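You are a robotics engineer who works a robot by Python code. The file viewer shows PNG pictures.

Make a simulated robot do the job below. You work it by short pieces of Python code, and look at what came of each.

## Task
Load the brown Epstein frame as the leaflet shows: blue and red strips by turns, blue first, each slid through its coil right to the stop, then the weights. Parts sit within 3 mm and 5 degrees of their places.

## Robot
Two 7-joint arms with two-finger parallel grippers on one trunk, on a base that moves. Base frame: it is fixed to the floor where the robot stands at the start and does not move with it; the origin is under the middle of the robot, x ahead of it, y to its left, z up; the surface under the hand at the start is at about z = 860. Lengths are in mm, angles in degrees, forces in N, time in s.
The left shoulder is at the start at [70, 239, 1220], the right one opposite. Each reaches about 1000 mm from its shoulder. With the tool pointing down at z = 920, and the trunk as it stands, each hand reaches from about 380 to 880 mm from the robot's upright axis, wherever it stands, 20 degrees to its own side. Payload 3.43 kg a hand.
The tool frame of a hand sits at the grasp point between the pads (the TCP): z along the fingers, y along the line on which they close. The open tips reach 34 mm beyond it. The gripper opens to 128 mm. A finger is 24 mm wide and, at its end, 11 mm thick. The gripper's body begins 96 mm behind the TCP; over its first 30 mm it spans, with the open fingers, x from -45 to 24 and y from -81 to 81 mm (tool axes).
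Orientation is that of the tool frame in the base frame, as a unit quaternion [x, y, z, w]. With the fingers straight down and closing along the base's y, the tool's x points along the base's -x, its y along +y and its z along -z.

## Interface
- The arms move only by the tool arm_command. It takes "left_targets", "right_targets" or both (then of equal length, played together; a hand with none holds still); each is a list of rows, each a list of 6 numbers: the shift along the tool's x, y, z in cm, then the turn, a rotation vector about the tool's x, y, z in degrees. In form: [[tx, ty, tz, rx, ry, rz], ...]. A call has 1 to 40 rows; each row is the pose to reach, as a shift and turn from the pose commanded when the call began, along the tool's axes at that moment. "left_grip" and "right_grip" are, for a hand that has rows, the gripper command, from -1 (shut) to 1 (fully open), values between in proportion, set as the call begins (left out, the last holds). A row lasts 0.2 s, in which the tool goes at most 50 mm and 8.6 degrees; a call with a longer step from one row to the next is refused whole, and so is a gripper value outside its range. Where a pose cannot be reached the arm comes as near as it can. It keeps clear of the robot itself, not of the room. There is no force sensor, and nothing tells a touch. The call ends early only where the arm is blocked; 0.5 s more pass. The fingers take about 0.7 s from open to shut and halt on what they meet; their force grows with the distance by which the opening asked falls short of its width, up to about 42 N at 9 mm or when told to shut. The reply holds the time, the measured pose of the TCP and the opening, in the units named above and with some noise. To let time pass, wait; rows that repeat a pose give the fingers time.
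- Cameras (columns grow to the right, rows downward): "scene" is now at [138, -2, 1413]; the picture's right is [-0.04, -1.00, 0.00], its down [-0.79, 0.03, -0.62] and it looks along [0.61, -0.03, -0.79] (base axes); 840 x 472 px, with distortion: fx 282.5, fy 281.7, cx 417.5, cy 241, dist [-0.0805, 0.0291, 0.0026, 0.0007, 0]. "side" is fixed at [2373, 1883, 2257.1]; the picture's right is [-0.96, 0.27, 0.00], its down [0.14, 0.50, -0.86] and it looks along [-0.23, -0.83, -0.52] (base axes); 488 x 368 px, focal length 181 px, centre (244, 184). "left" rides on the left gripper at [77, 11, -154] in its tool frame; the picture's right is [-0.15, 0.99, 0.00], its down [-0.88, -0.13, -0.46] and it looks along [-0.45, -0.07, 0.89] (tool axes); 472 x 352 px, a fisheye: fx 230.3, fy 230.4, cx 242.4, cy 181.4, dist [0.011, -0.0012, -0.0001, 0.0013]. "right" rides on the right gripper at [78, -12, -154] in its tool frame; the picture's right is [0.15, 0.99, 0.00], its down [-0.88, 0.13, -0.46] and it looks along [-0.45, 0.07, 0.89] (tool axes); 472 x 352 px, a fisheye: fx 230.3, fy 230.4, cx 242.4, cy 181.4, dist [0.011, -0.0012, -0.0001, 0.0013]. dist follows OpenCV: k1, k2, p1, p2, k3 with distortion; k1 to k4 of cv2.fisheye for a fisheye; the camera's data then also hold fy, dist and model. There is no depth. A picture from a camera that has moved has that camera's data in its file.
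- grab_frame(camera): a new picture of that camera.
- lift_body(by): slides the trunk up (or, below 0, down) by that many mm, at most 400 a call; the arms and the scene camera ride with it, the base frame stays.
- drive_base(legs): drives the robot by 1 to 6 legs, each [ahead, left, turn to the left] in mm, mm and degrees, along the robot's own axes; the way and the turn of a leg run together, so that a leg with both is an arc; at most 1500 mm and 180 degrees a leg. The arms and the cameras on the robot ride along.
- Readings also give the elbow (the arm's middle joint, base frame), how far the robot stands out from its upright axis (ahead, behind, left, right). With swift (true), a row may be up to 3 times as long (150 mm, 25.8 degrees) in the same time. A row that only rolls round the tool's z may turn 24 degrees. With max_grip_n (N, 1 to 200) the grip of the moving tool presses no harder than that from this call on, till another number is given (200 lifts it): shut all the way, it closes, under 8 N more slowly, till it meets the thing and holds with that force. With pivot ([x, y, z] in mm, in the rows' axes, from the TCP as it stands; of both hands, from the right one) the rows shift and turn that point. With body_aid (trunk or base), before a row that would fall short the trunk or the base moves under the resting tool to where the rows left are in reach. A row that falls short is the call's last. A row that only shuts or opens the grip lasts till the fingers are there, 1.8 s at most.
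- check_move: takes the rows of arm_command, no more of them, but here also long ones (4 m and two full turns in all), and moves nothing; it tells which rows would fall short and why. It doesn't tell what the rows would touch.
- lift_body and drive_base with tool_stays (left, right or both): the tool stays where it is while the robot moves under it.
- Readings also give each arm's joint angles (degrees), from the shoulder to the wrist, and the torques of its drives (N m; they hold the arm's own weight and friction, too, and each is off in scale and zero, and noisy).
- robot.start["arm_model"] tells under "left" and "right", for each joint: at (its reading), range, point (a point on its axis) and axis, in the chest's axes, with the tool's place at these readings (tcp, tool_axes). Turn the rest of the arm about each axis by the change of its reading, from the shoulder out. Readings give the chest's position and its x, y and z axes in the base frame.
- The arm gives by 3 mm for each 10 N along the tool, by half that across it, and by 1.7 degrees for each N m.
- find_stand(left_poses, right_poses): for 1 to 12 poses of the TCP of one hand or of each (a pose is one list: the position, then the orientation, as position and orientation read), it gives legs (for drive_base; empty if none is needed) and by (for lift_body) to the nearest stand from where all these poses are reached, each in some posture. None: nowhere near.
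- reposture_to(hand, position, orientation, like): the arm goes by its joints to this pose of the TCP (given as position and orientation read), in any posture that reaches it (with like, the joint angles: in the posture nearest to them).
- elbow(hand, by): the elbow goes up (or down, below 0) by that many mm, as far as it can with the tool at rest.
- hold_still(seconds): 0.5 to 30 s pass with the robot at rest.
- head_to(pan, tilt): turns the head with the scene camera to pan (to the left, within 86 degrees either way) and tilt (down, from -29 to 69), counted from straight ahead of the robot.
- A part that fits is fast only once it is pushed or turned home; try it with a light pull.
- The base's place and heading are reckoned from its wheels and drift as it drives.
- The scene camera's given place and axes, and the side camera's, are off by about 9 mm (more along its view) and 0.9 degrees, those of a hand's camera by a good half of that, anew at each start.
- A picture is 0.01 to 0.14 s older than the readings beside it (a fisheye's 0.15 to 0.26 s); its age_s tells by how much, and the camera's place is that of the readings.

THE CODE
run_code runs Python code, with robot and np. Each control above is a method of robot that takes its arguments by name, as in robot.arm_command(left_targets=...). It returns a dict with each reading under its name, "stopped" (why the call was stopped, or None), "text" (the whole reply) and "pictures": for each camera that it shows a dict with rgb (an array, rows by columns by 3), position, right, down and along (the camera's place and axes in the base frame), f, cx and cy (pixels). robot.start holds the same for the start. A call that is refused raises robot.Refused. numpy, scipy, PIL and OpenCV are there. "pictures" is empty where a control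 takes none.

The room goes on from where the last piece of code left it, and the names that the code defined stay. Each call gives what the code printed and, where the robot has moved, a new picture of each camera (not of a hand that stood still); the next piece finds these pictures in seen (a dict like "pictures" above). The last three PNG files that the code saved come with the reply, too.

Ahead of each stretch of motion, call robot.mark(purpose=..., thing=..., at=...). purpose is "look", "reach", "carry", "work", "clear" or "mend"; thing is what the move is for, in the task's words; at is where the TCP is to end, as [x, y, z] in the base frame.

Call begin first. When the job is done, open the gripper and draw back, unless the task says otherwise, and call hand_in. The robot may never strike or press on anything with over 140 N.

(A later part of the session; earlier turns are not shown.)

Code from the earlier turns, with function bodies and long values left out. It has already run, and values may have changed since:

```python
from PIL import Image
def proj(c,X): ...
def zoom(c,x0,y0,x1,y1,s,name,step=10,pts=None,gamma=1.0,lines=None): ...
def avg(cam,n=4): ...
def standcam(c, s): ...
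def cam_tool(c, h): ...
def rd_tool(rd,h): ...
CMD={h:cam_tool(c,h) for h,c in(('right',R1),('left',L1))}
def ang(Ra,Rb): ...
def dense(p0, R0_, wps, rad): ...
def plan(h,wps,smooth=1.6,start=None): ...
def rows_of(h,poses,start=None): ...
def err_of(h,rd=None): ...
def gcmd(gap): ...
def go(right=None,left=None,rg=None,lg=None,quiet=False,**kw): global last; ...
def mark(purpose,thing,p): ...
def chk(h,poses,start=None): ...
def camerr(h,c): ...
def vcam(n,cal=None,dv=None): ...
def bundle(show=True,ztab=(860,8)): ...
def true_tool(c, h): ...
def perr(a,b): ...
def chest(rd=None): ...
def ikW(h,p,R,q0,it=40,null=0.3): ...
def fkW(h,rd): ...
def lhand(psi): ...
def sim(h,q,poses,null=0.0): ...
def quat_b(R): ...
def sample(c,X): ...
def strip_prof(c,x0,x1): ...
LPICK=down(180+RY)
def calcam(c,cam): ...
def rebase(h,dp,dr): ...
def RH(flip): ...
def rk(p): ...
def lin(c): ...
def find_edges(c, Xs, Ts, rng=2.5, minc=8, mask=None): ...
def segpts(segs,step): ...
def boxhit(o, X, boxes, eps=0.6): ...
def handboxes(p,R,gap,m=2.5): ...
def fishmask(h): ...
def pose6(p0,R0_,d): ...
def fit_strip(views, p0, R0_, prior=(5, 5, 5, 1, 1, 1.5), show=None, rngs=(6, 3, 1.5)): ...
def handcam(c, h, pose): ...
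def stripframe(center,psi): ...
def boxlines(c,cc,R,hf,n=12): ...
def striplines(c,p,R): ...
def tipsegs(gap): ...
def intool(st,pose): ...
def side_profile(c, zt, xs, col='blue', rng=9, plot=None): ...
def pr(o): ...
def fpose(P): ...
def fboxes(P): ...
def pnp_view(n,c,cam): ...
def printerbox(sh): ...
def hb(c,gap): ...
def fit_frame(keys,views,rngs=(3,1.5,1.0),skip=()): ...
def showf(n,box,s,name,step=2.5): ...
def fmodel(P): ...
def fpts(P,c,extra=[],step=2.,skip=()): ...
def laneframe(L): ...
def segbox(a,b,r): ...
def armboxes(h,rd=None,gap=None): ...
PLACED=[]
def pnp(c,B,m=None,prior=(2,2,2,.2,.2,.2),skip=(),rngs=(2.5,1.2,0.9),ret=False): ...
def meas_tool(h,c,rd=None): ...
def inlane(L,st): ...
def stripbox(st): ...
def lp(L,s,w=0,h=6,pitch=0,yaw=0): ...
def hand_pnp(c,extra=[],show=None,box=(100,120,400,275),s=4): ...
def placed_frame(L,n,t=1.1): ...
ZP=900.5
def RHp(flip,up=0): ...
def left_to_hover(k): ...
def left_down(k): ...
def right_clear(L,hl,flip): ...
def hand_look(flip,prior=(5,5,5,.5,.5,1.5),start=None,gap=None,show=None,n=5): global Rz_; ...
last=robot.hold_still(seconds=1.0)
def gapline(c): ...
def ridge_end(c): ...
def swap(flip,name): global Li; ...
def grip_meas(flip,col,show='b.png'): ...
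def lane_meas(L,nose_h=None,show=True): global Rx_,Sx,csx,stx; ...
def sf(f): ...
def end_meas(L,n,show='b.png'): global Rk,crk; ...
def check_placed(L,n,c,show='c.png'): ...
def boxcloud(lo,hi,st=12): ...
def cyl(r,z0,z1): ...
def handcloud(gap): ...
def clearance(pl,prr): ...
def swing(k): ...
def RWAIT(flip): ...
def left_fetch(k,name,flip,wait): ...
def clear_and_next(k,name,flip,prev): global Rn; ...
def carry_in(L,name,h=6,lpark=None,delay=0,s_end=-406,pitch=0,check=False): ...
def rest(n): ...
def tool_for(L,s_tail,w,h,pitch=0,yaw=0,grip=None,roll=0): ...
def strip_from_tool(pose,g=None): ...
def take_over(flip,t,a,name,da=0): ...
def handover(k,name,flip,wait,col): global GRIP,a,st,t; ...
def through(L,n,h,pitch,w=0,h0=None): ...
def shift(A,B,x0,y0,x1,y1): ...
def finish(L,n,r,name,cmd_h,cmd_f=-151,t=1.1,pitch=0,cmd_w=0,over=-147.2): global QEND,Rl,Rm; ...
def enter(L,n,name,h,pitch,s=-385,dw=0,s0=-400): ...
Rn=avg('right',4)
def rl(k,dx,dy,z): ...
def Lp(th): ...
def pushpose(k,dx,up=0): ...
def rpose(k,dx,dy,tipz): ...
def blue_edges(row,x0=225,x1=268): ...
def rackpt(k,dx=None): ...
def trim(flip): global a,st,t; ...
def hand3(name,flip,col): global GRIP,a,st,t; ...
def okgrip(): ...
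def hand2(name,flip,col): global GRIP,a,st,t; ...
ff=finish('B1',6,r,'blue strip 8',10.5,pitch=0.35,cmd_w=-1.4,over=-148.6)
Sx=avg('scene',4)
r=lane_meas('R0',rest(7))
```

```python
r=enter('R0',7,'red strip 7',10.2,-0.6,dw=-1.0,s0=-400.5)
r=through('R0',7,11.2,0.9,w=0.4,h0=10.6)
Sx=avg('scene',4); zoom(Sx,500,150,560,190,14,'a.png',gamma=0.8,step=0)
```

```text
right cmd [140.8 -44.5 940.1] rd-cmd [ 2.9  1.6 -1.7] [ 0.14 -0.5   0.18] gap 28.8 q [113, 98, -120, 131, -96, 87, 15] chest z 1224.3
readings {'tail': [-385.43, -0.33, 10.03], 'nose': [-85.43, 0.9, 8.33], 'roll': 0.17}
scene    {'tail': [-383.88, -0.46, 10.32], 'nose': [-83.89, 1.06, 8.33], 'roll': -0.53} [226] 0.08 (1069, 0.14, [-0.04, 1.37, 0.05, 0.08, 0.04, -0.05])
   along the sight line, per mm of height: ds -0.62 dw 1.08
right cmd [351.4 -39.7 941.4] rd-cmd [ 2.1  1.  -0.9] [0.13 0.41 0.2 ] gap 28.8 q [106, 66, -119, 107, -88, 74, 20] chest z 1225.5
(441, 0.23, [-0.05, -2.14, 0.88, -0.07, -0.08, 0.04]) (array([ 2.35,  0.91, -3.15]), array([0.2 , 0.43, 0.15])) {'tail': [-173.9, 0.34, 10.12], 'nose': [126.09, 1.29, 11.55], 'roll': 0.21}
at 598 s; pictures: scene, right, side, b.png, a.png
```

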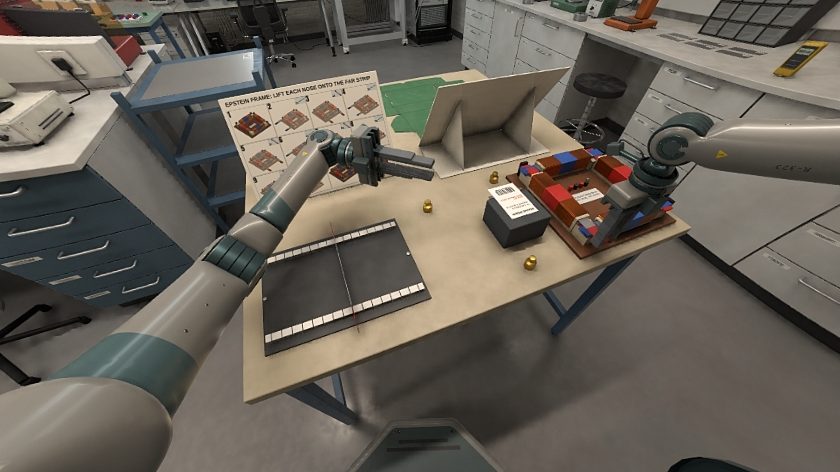

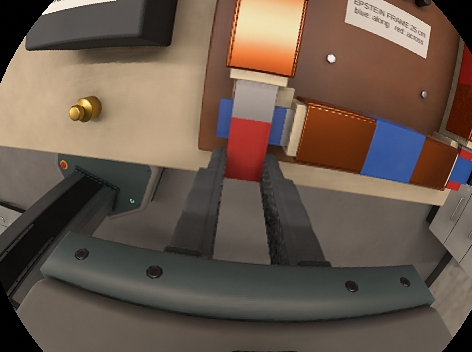

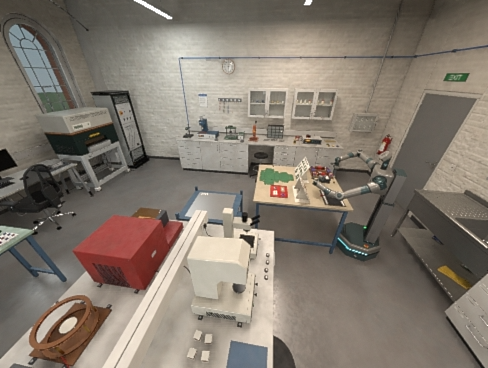

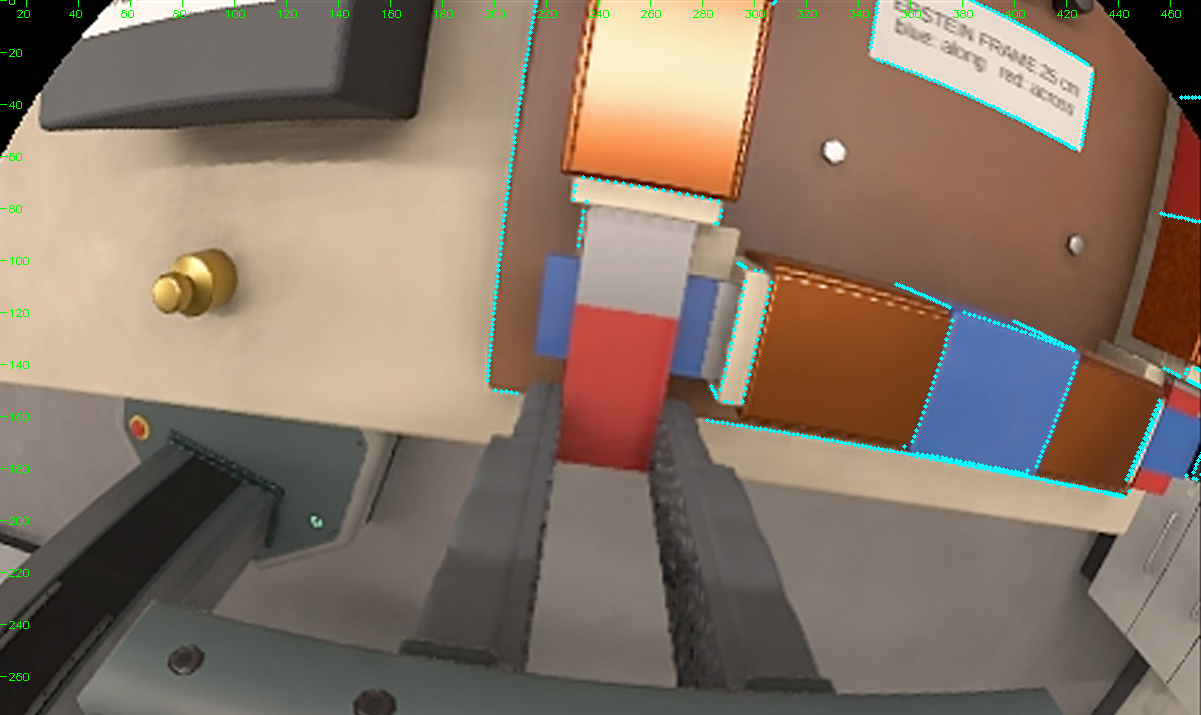

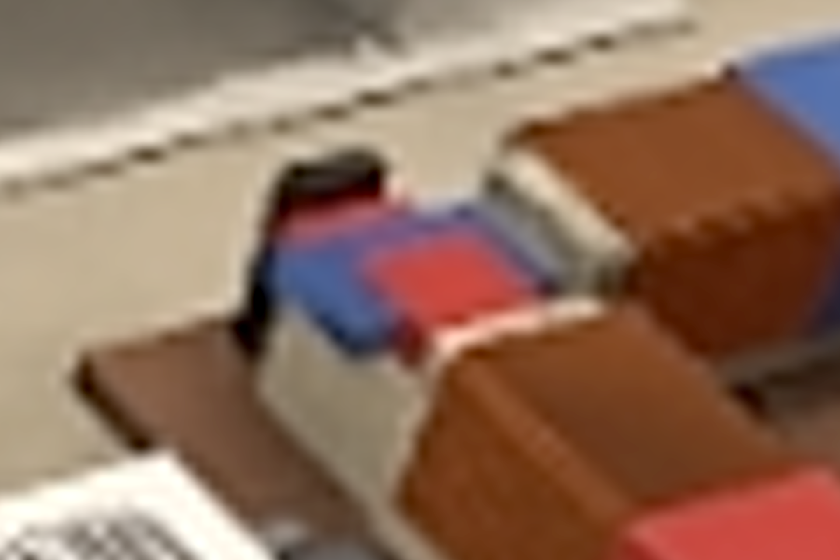

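```python
ff=finish('R0',7,r,'red strip 7',11.2,pitch=0.45,cmd_w=0.4,over=-147.8)
Sx=avg('scene',4); zoom(Sx,500,150,560,190,14,'a.png',gamma=0.8,step=0)
assert -150.7<ff<-148
clear_and_next(7,'red strip 8',1,'red strip 7')
st=check_placed('R0',7,Rn); PLACED.append(stripbox(placed_frame('R0',7))); RR0=Rn
```

```text
ds -0.33 dw 0.06 hl 10.33
right cmd [355.2 -39.9 940.4] rd-cmd [ 0.9  0.1 -2. ] [0.36 0.01 0.08] gap 3.9 q [106, 65, -120, 107, -88, 74, 20] chest z 1226.5
[18.47, -8.87, 9.47, -1.0, -0.26, -0.7, 0.01]
finger front at s = -149.27 (466, 0.24)
right cmd [ 318.2  279.9 1114. ] rd-cmd [ 1.5 -2.8 -0.9] [ 0.23 -0.03 -0.02] gap 52.3 q [125, 38, -108, 133, -67, 75, 110] chest z 1226.2
left cmd [504.9 552.7 900.5] rd-cmd [-0.5  0.1  0.7] [ 0.    0.   -0.08] gap 8.1 q [70, 41, -79, 121, -105, 96, 97] chest z 1226.2
placed R0 7 {'tail': [-149.73, 0.2, 8.25], 'nose': [150.27, 0.15, 8.25], 'roll': -0.0} [62] 0.1 (719, 0.15)
at 610 s; pictures: scene, right, left, side, a.png, c.png
```

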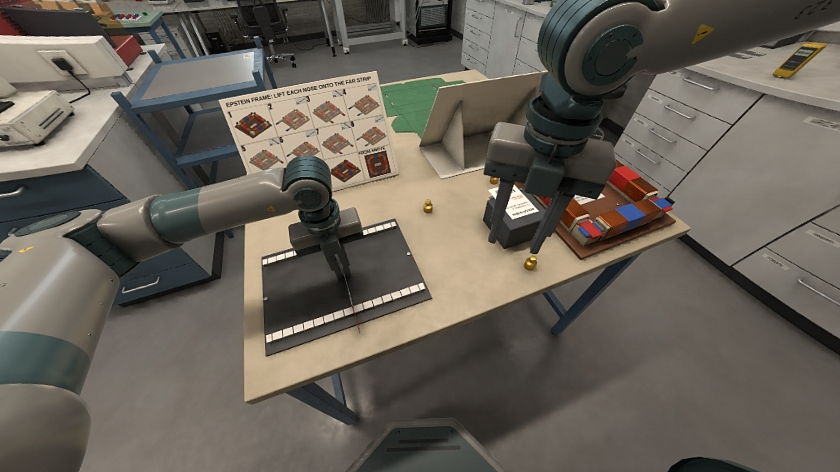

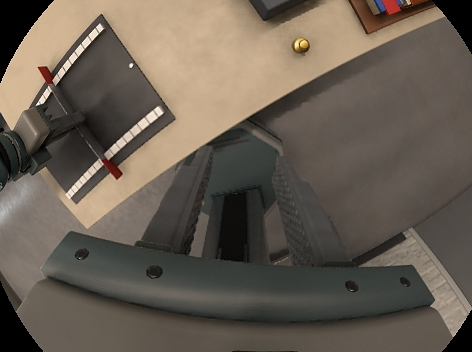

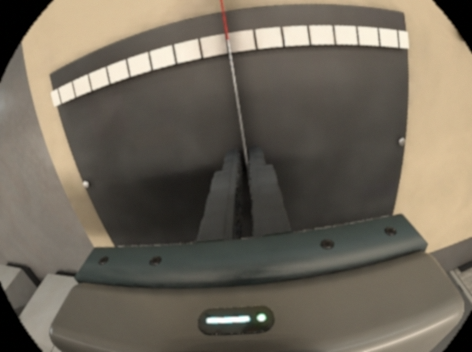

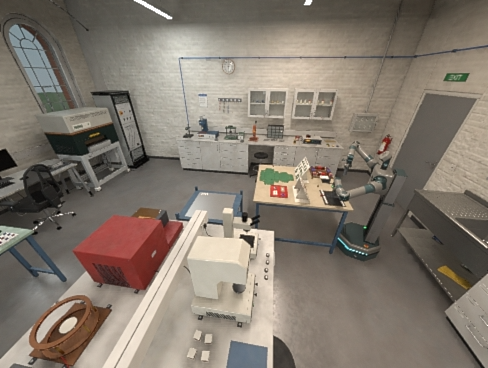

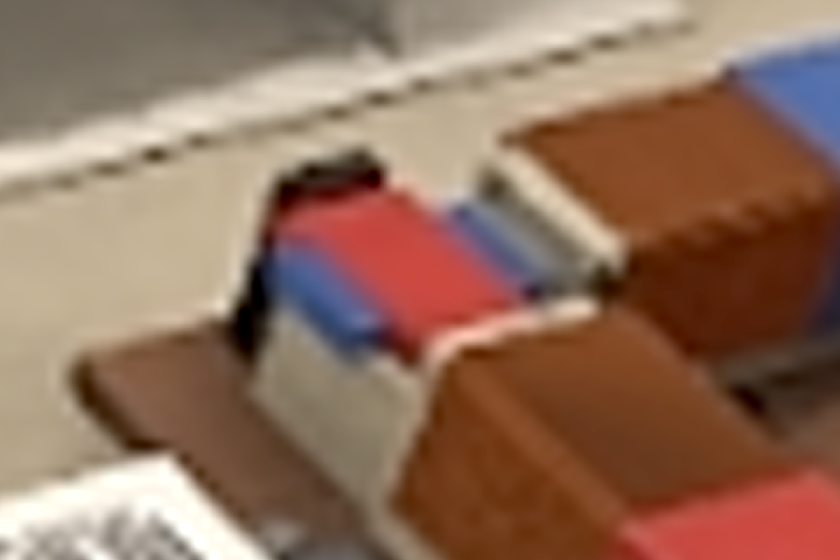

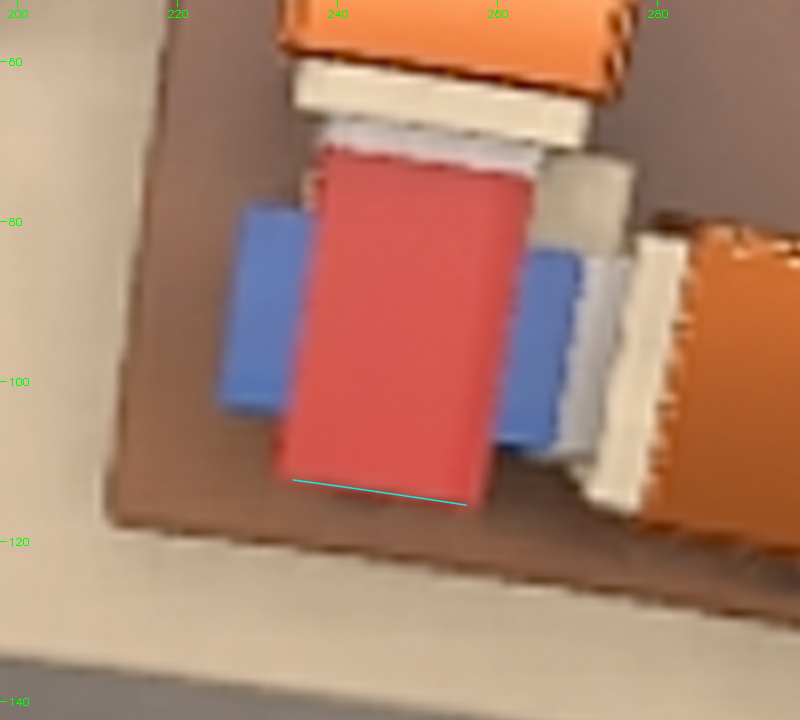

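```python
handover(7,'red strip 8',1,True,'red')
carry_in('R1','red strip 8',rest(7)+2.8,pitch=-0.6,s_end=-403)
r=lane_meas('R1',rest(7))
```

```text
gap line 1.34 [0.05, 0.53, -0.02]
gap line 1.3 160.5 151.5
Traceback (most recent call last):
  File "code143", line 1, in <module>
    handover(7,'red strip 8',1,True,'red')
    ~~~~~~~~^^^^^^^^^^^^^^^^^^^^^^^^^^^^^^
  File "code87", line 17, in handover
    left_fetch(k,name,flip,wait)
    ~~~~~~~~~~^^^^^^^^^^^^^^^^^^
  File "code68", line 8, in left_fetch
    b=avg('left',3); print('gap line',gapline(b),ridge_end(a)[0],ridge_end(b)[0]); assert gapline(b)>0.8 and abs(ridge_end(a)[0]-ridge_end(b)[0])<2.1
                                                                                          ^^^^^^^^^^^^^^^^^^^^^^^^^^^^^^^^^^^^^^^^^^^^^^^^^^^^^^^^^^^
AssertionError
at 613 s; pictures: scene, left, side
```

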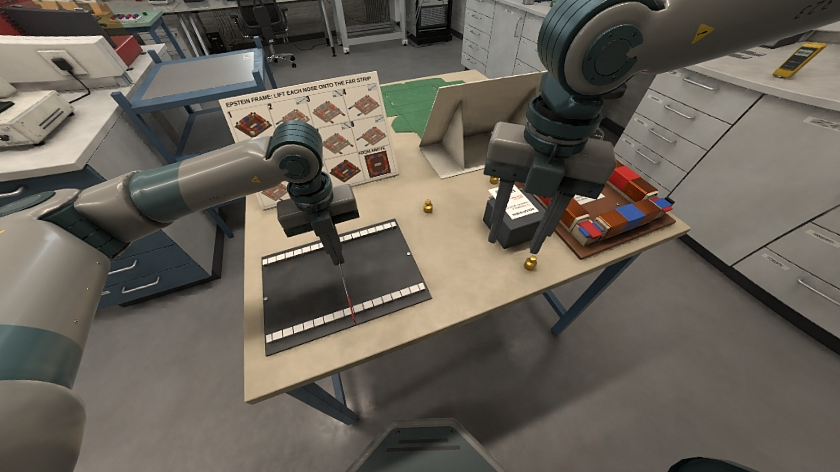

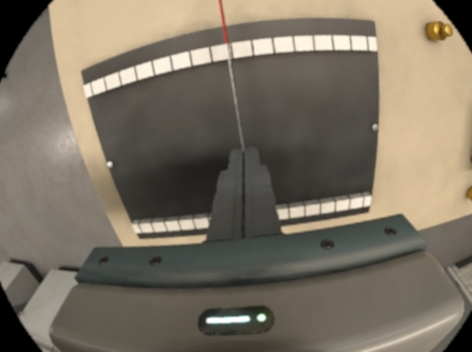

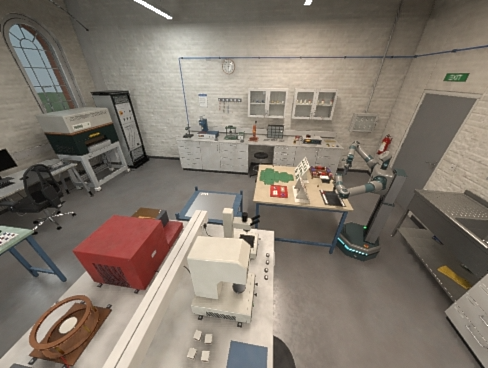

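```python
La=avg('left',6); Ra=avg('right',6); Sx=avg('scene',6)
print(ridge_end(La),gapline(La),last['left_finger_gap'],last['left_joint torques'])
zoom(La,200,0,290,245,4,'a.png',gamma=0.7,step=10)
cr=handcam(Ra,'right',CMD['right']); cs=calcam(Sx,'scene')
def box(k,z0): return np.array([rl(k,-150,0,z0),rl(k,-150,0,z0+30),rl(k,150,0,z0+30),rl(k,150,0,z0),rl(k,-150,0,z0)])
def dl(P): return np.vstack([np.linspace(P[i],P[i+1],12) for i in range(len(P)-1)])
a=zoom(Ra,0,40,150,210,5,None,gamma=0.7,lines=[proj(cr,dl(box(7,864.5+58)))],step=20); b=zoom(Ra,0,40,150,210,5,None,gamma=0.7,step=0)
Image.fromarray(np.hstack([a,b])).save('b.png')
a=zoom(Sx,300,200,380,345,6,None,gamma=0.7,lines=[proj(cs,dl(box(7,864.5+58)))],step=20); b=zoom(Sx,300,200,380,345,6,None,gamma=0.7,step=0)
Image.fromarray(np.hstack([a,b])).save('c.png')
```

```text
(np.float64(151.5), np.float64(43.5)) 1.3 0.0 [29.15, 2.61, 7.29, 1.4, -0.07, 0.1, 0.05]
at 613 s; pictures: a.png, b.png, c.png
```

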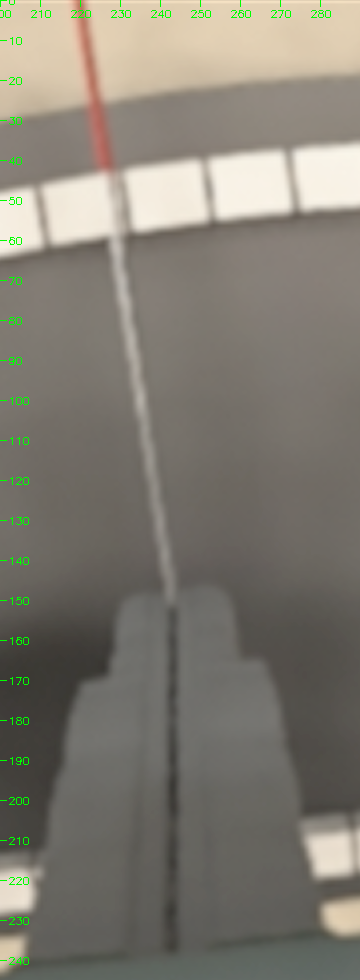

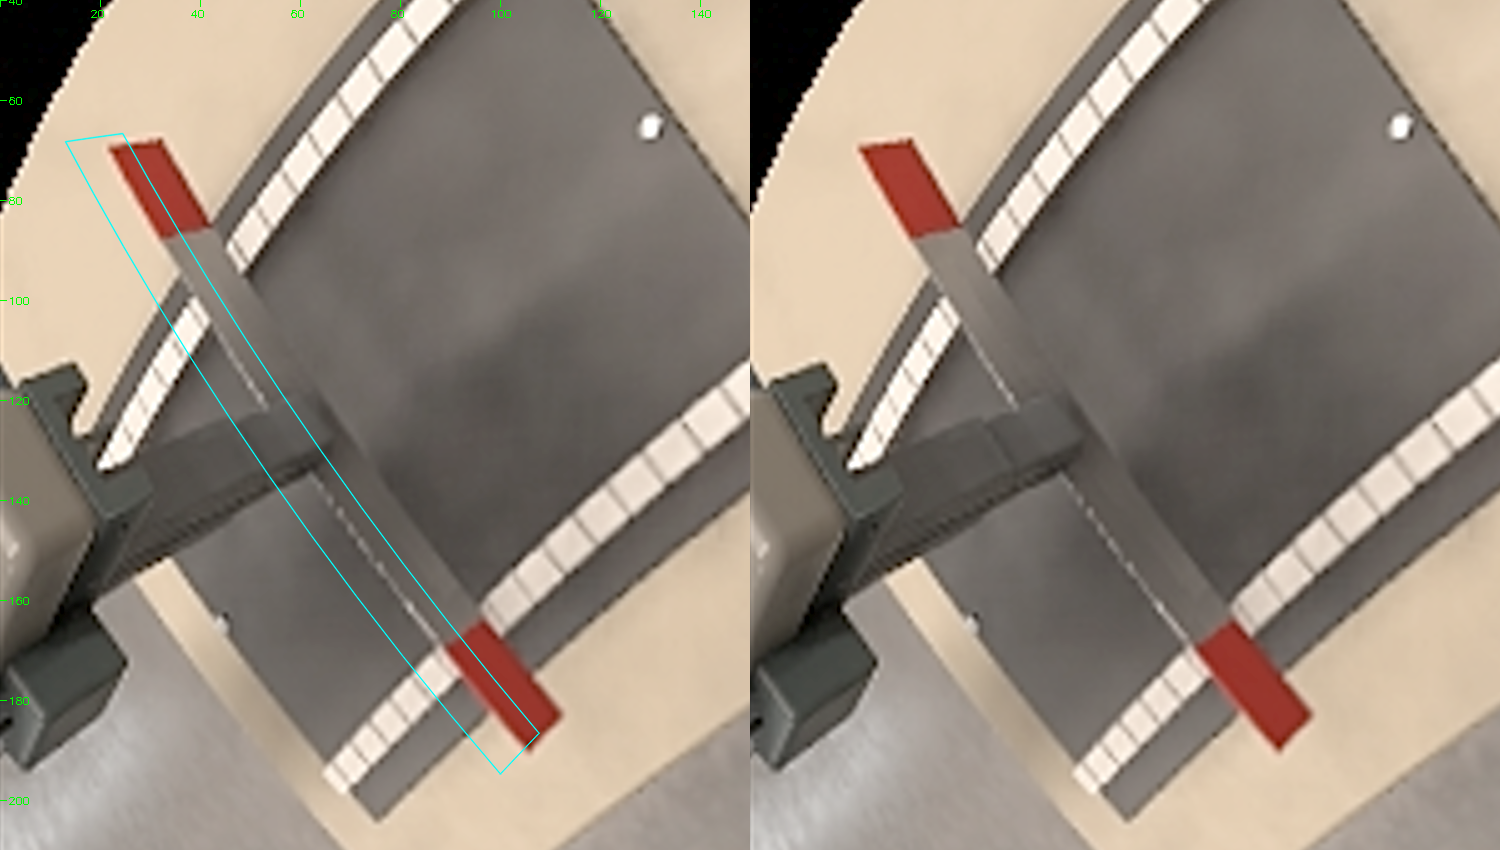

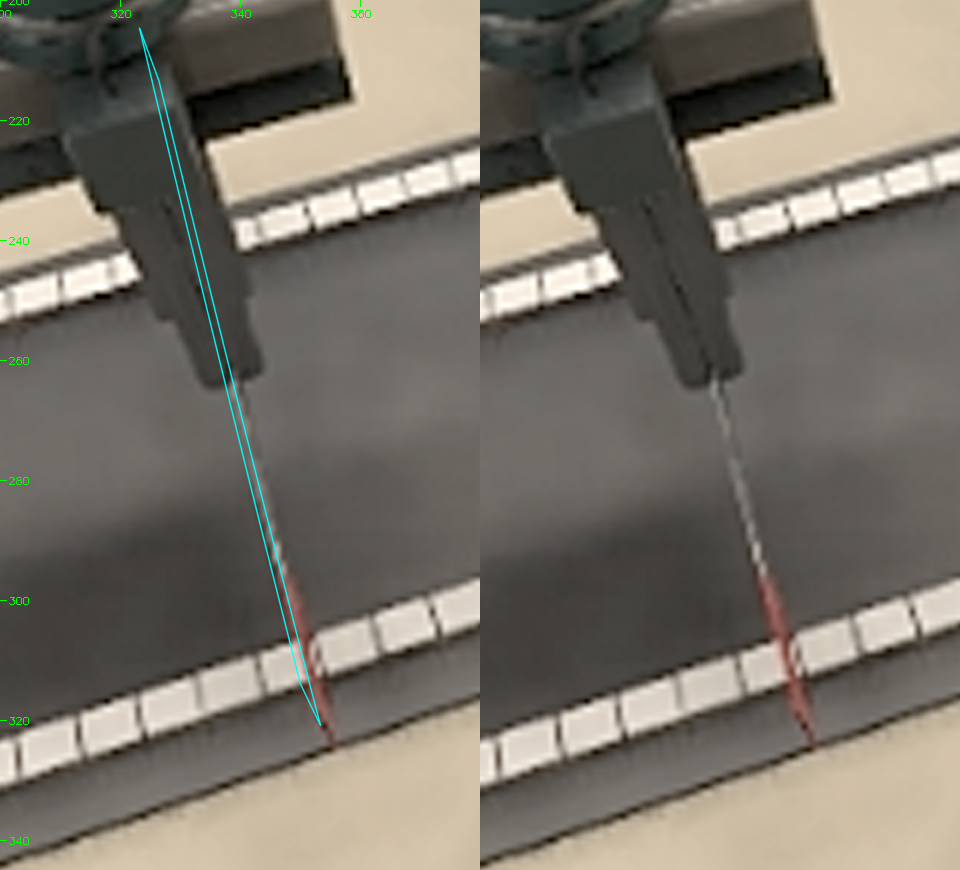

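```python
kk=6.52; pk=rackpt(kk)
mark('mend','red strip 8, grip it anew',pk+[0,0,ZP+10])
go(left=plan('left',[(pk+[0,0,ZP+40],LPICK,7),(pk+[0,0,ZP+27.5],LPICK,4)],1.3))
La=avg('left',4); print(ridge_end(La),gapline(La),last['left_joint torques'])
Ra=avg('right',4); cr=handcam(Ra,'right',CMD['right'])
a=zoom(Ra,0,40,150,210,5,None,gamma=0.7,lines=[proj(cr,dl(box(kk,874)))],step=20); b=zoom(Ra,0,40,150,210,5,None,gamma=0.7,step=0)
Image.fromarray(np.hstack([a,b])).save('b.png'); zoom(La,200,0,290,245,4,'a.png',gamma=0.7,step=10)
```

```text
left cmd [505.1 542.6 928. ] rd-cmd [ 0.9 -1.6  2.1] [-0.03  0.11 -0.08] gap 0.0 q [72, 39, -77, 120, -102, 98, 99] chest z 1226.2
(np.float64(151.5), np.float64(41.5)) 1.3 [28.9, 2.75, 7.49, 2.76, -0.05, 0.01, 0.04]
at 615 s; pictures: scene, left, side, b.png, a.png
```

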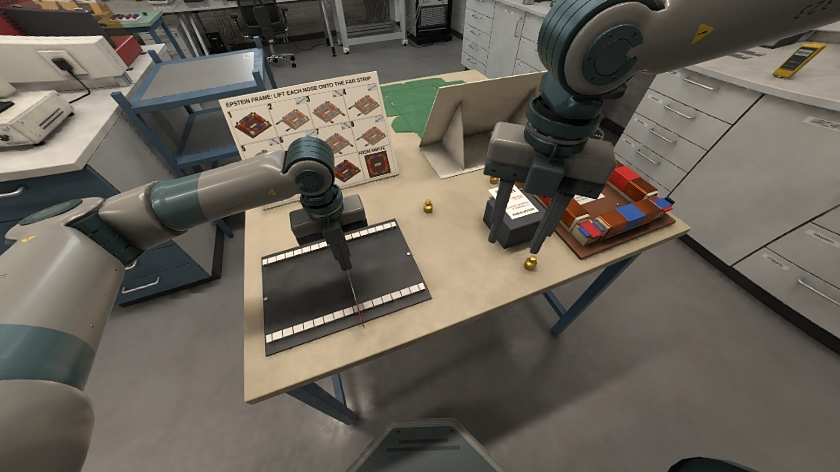

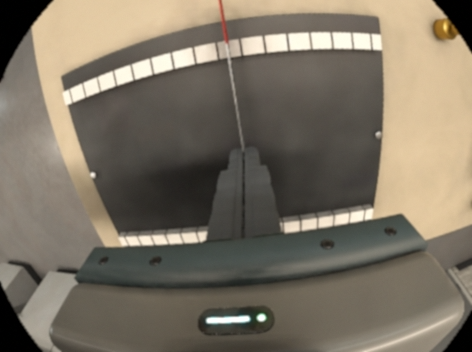

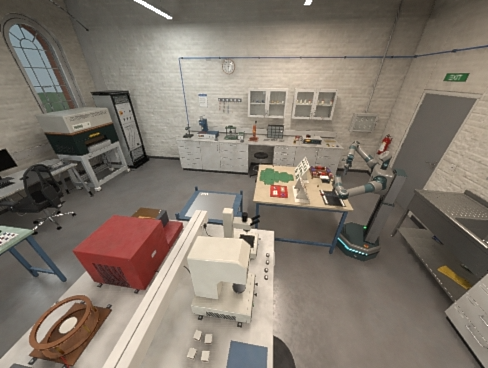

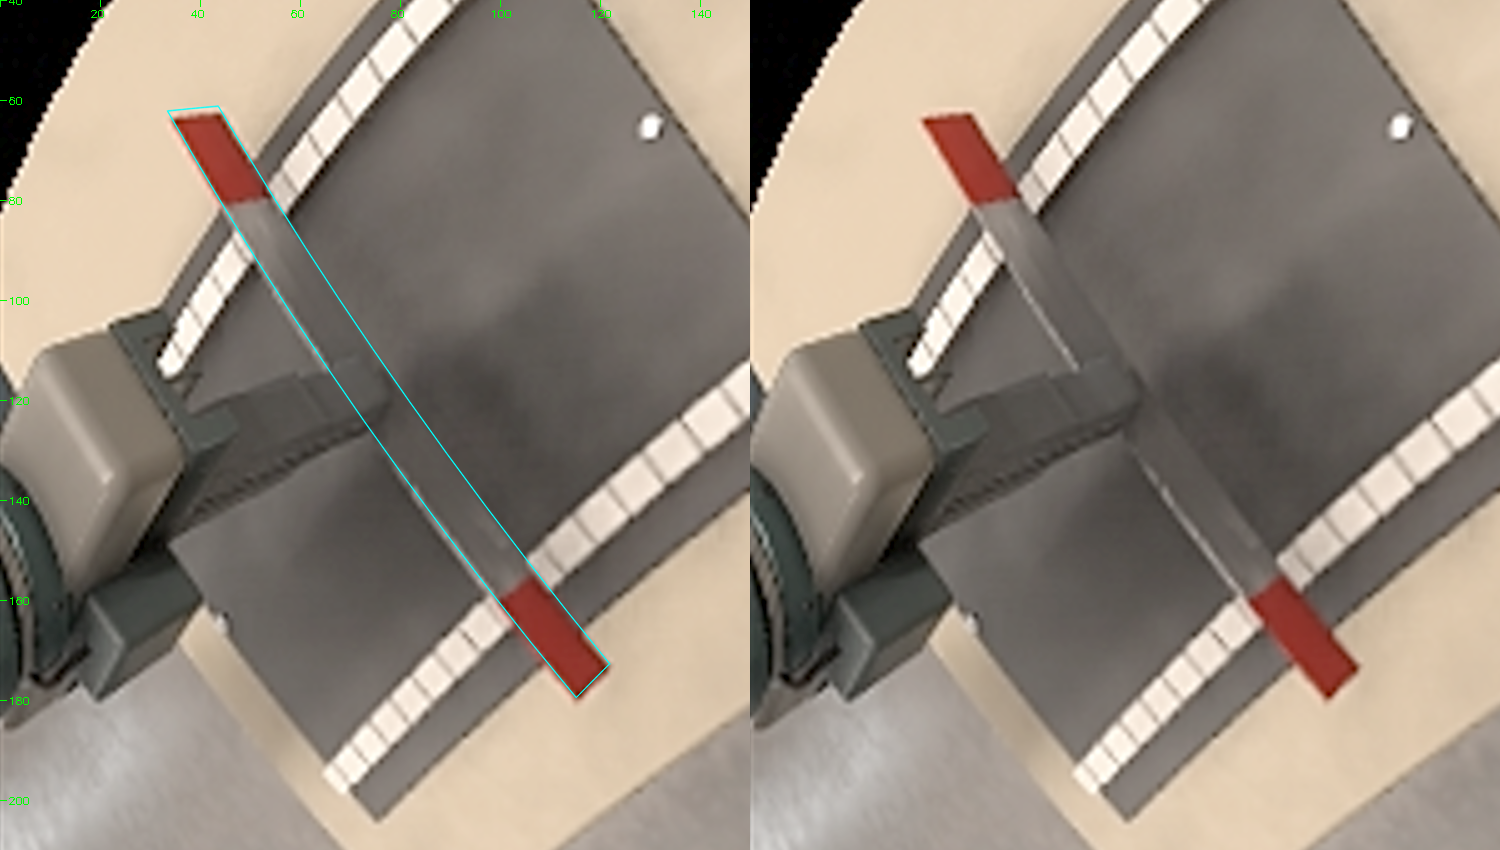

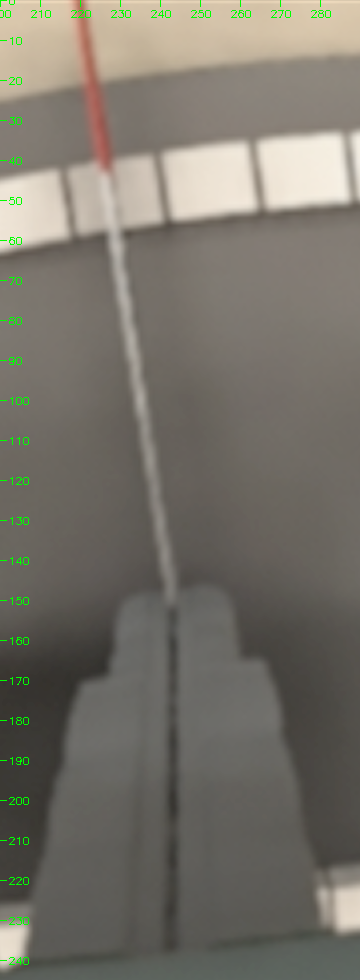

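```python
go(left=[CMD['left']]+plan('left',[(pk+[0,0,ZP+9.5],LPICK,5)],1.2),lg=4.2)
La=avg('left',3); print(ridge_end(La))
handover(kk,'red strip 8',1,True,'red')
carry_in('R1','red strip 8',rest(7)+2.8,pitch=-0.6,s_end=-403)
r=lane_meas('R1',rest(7))
```

```text
left cmd [505.1 542.6 910. ] rd-cmd [-0.5 -1.2  0.3] [-0.03  0.11 -0.08] gap 3.9 q [72, 39, -79, 120, -103, 96, 98] chest z 1223.0
(np.float64(171.5), np.float64(35.5))
gap line 1.36 [-0.15, 0.06, 0.04]
gap line 1.34 161.5 161.5
right cmd [ 415.7  341.7 1114. ] rd-cmd [ 2.9  3.1 -1.2] [ 0.23 -0.03 -0.02] gap 52.3 q [120, 23, -106, 116, -66, 75, 107] chest z 1226.4
left cmd [ 535.6  268.6 1045. ] rd-cmd [ 0.1 -2.   1.5] [ 0.08 -0.01  0.03] gap 0.1 q [52, 12, -43, 70, -53, 77, 15] chest z 1226.4
gap line 1.33
strip in right tool [-9.08  2.31 69.53] roll,droop,yaw [-0.    0.91 -0.2 ] [126] 0.17
right cmd [ 415.6  339.3 1070.7] rd-cmd [2.3 0.8 1.7] [ 0.23 -0.03  0.12] gap 52.3 q [118, 23, -110, 118, -71, 72, 109] chest z 1226.4
strip in right tool [-9.95 -0.96 28.86] roll,droop,yaw [-0.01  1.01 -0.19] [124] 0.16
gap 29.1
strip in right tool [-10.69   0.34  27.29] roll,droop,yaw [0.01 0.84 0.3 ] [111] 0.19
[(110.0, 0.35, 28.0), (120.0, 0.23, 29.0), (130.0, 0.14, 28.0), (140.0, -0.03, 28.0), (-118.0, 2.23, 19.0), (-124.0, 2.34, 15.0)]
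raw droop in left view 0.49 (array([-0.02,  0.84, -0.22]), array([ 0.004, -0.298,  0.1  ])) (array([ 0.88, -0.7 ,  0.37]), array([0.276, 0.082, 0.246]))
{'flip': 1, 'tx': np.float64(10.689597761499284), 'z': np.float64(28.1855310239172), 'droop': -0.2, 'yaw': np.float64(0.2955520592741444)}
right cmd [ 128.2 -295.4  942.2] rd-cmd [ 1.1  1.2 -2.2] [ 0.16 -0.61 -0.06] gap 29.1 q [112, 93, -118, 84, -91, 84, -27] chest z 1224.5
readings {'tail': [-404.54, -1.32, 10.37], 'nose': [-104.54, -1.87, 9.62], 'roll': 0.07}
scene    {'tail': [-402.0, 0.79, 10.21], 'nose': [-102.0, 0.07, 8.48], 'roll': -2.71} [214] 0.11 (1087, 0.14, [-0.35, 1.27, 0.25, 0.08, 0.06, -0.04])
   along the sight line, per mm of height: ds -0.58 dw 1.58
   nose if resting [-101.87, -0.29, 8.25]
at 635 s; pictures: scene, right, left, side, a.png
```

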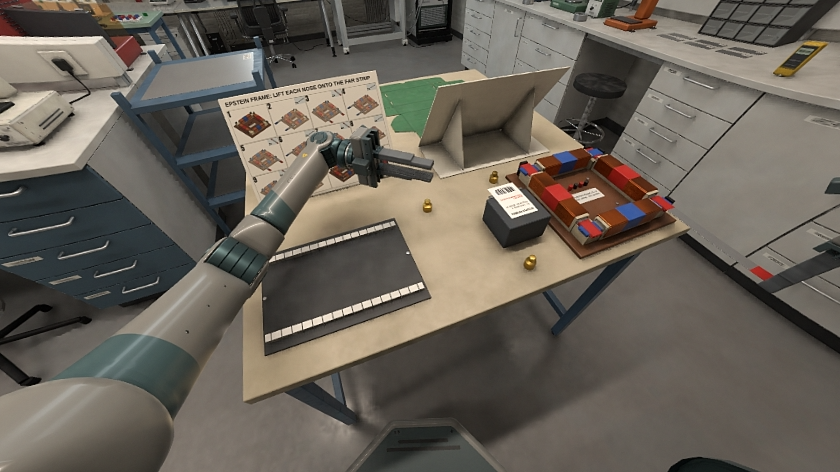

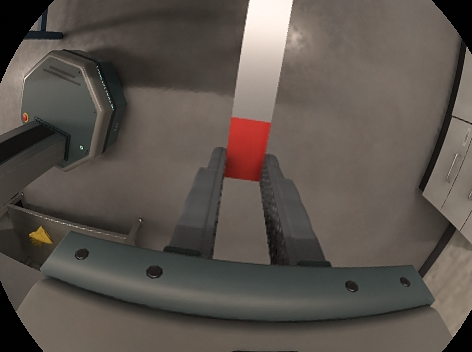

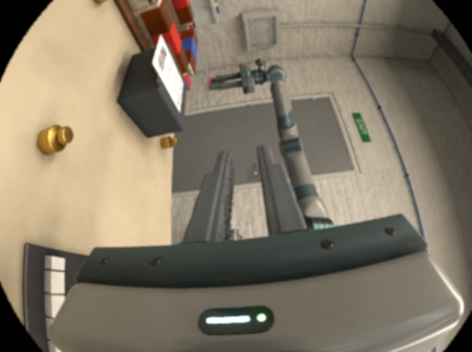

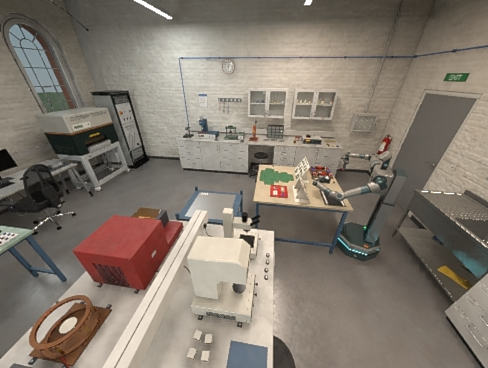

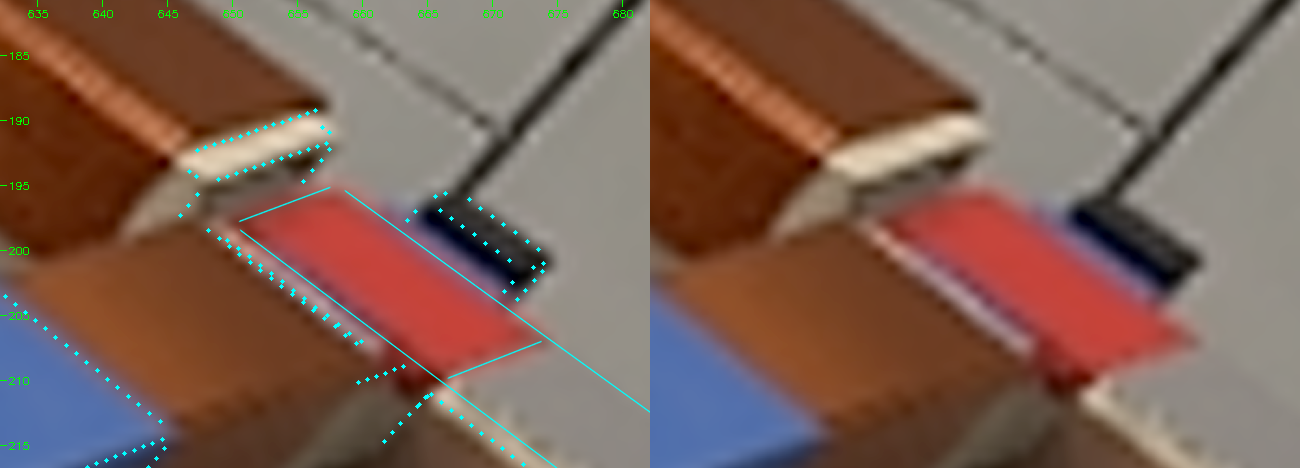

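```python
r=enter('R1',7,'red strip 8',11.3,-0.3,dw=1.0,s0=-400.5)
r=through('R1',7,12.3,0.95,w=0.4,h0=11.8)
Sx=avg('scene',4); zoom(Sx,570,135,630,175,14,'a.png',gamma=0.8,step=0)
```

```text
right cmd [ 146.  -294.   942.5] rd-cmd [ 0.7  1.4 -3.6] [ 0.18 -0.43 -0.06] gap 29.1 q [110, 90, -118, 84, -89, 83, -26] chest z 1224.5
readings {'tail': [-386.88, 0.4, 9.37], 'nose': [-86.88, 0.24, 8.7], 'roll': 0.11}
scene    {'tail': [-384.05, 0.48, 9.21], 'nose': [-84.06, 0.42, 7.77], 'roll': -2.3} [180] 0.09 (1092, 0.13, [-0.42, 1.25, 0.28, 0.08, 0.07, -0.05])
   along the sight line, per mm of height: ds -0.62 dw 1.58
right cmd [ 356.6 -289.2  943.7] rd-cmd [ 0.4  2.3 -1.7] [ 0.1   0.58 -0.06] gap 29.1 q [102, 61, -121, 58, -74, 76, -26] chest z 1224.5
(348, 0.17, [1.17, -3.14, -0.55, -0.05, 0.17, 0.01]) (array([ 2.87,  1.02, -2.97]), array([-0.02,  0.57,  0.04])) {'tail': [-173.58, 0.75, 11.43], 'nose': [126.42, 0.71, 12.38], 'roll': -0.02}
at 641 s; pictures: scene, right, side, b.png, a.png
```

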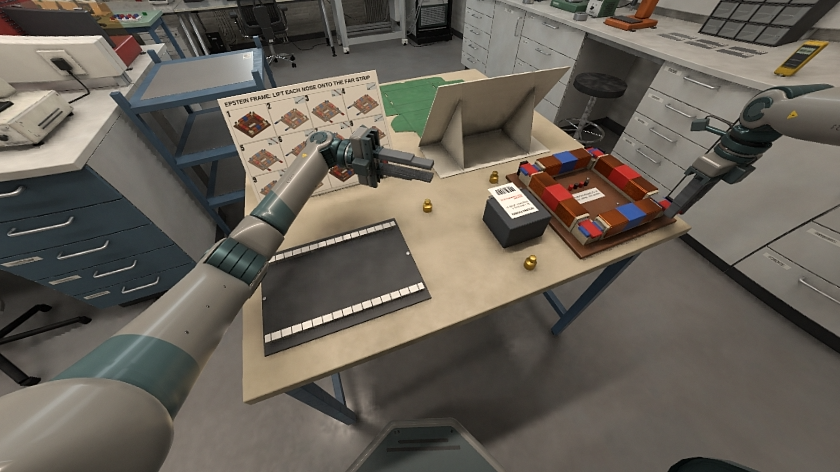

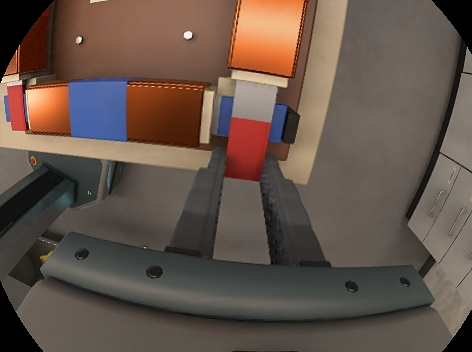

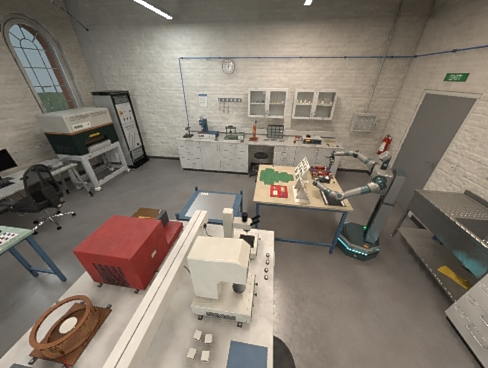

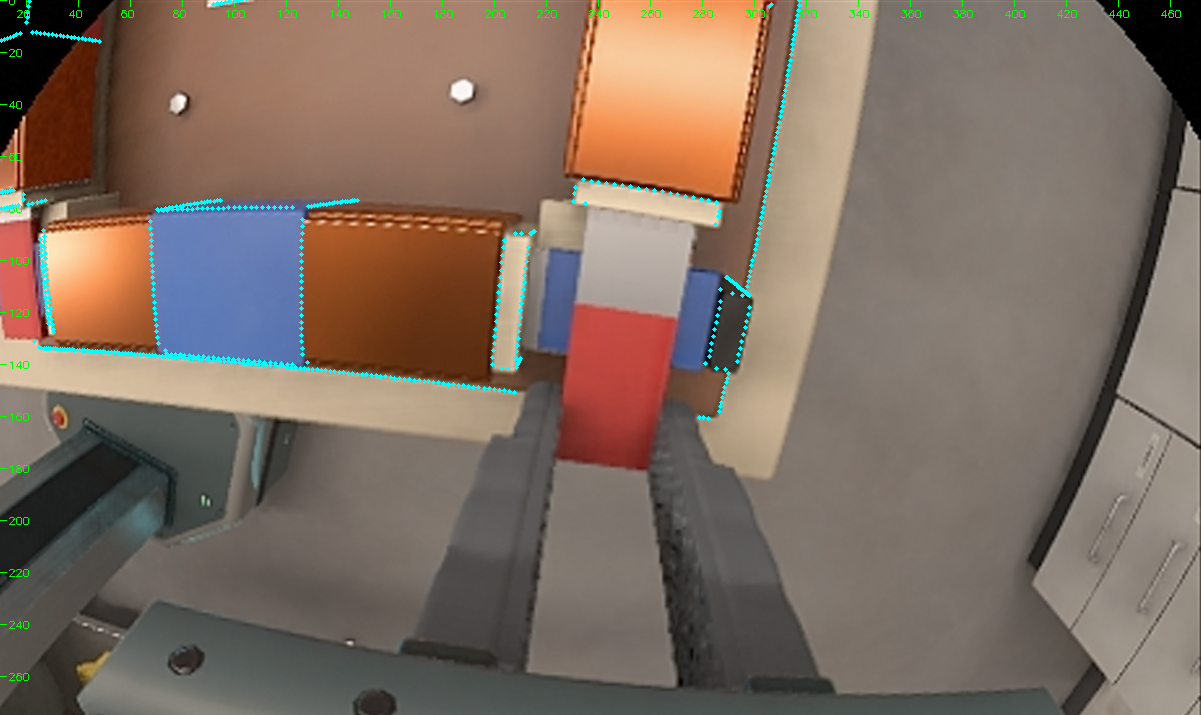

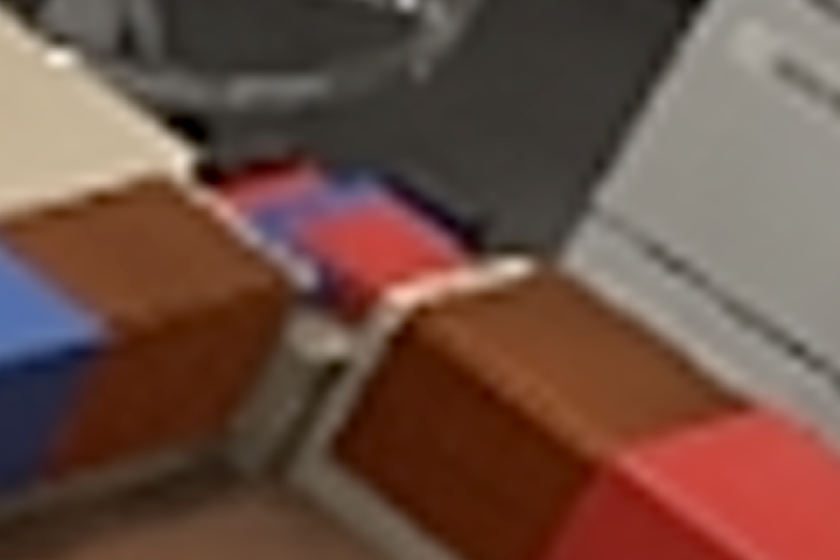

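```python
ff=finish('R1',7,r,'red strip 8',12.3,pitch=0.5,cmd_w=0.4,over=-147.7)
Sx=avg('scene',4); zoom(Sx,570,135,630,175,14,'a.png',gamma=0.8,step=0)
assert -150.7<ff<-148
mark('clear','red strip 8',QEND(-160,100)[0])
go(right=plan('right',[(*QEND(-157),8),(*QEND(-162,100),30)],1.3),rg=52,quiet=True)
Rn=avg('right',6); Rn['mt']=meas_tool('right',Rn); Rn['gap']=last['right_finger_gap']
st=check_placed('R1',7,Rn); PLACED.append(stripbox(placed_frame('R1',7))); RR1=Rn
Sx=avg('scene',8); zoom(Sx,212,65,402,215,6,'b.png',gamma=0.9,step=0)
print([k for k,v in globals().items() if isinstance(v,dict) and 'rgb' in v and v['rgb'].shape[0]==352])
```

```text
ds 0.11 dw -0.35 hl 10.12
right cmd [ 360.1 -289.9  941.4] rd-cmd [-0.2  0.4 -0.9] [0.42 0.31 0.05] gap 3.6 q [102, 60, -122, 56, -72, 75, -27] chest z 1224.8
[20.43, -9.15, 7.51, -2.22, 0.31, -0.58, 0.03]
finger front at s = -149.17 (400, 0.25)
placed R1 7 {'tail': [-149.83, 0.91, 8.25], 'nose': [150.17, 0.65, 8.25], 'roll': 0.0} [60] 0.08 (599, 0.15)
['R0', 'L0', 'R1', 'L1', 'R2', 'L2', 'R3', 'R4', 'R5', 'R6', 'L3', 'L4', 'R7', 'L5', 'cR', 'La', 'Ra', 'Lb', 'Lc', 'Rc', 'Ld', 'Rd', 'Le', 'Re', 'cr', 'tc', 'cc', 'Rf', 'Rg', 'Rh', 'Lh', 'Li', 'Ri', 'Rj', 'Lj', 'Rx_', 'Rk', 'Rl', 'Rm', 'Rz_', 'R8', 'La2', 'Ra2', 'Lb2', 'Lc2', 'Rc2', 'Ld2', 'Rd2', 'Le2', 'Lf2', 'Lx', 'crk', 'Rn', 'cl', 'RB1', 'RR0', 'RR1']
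at 648 s; pictures: scene, right, side, a.png, c.png, b.png
```

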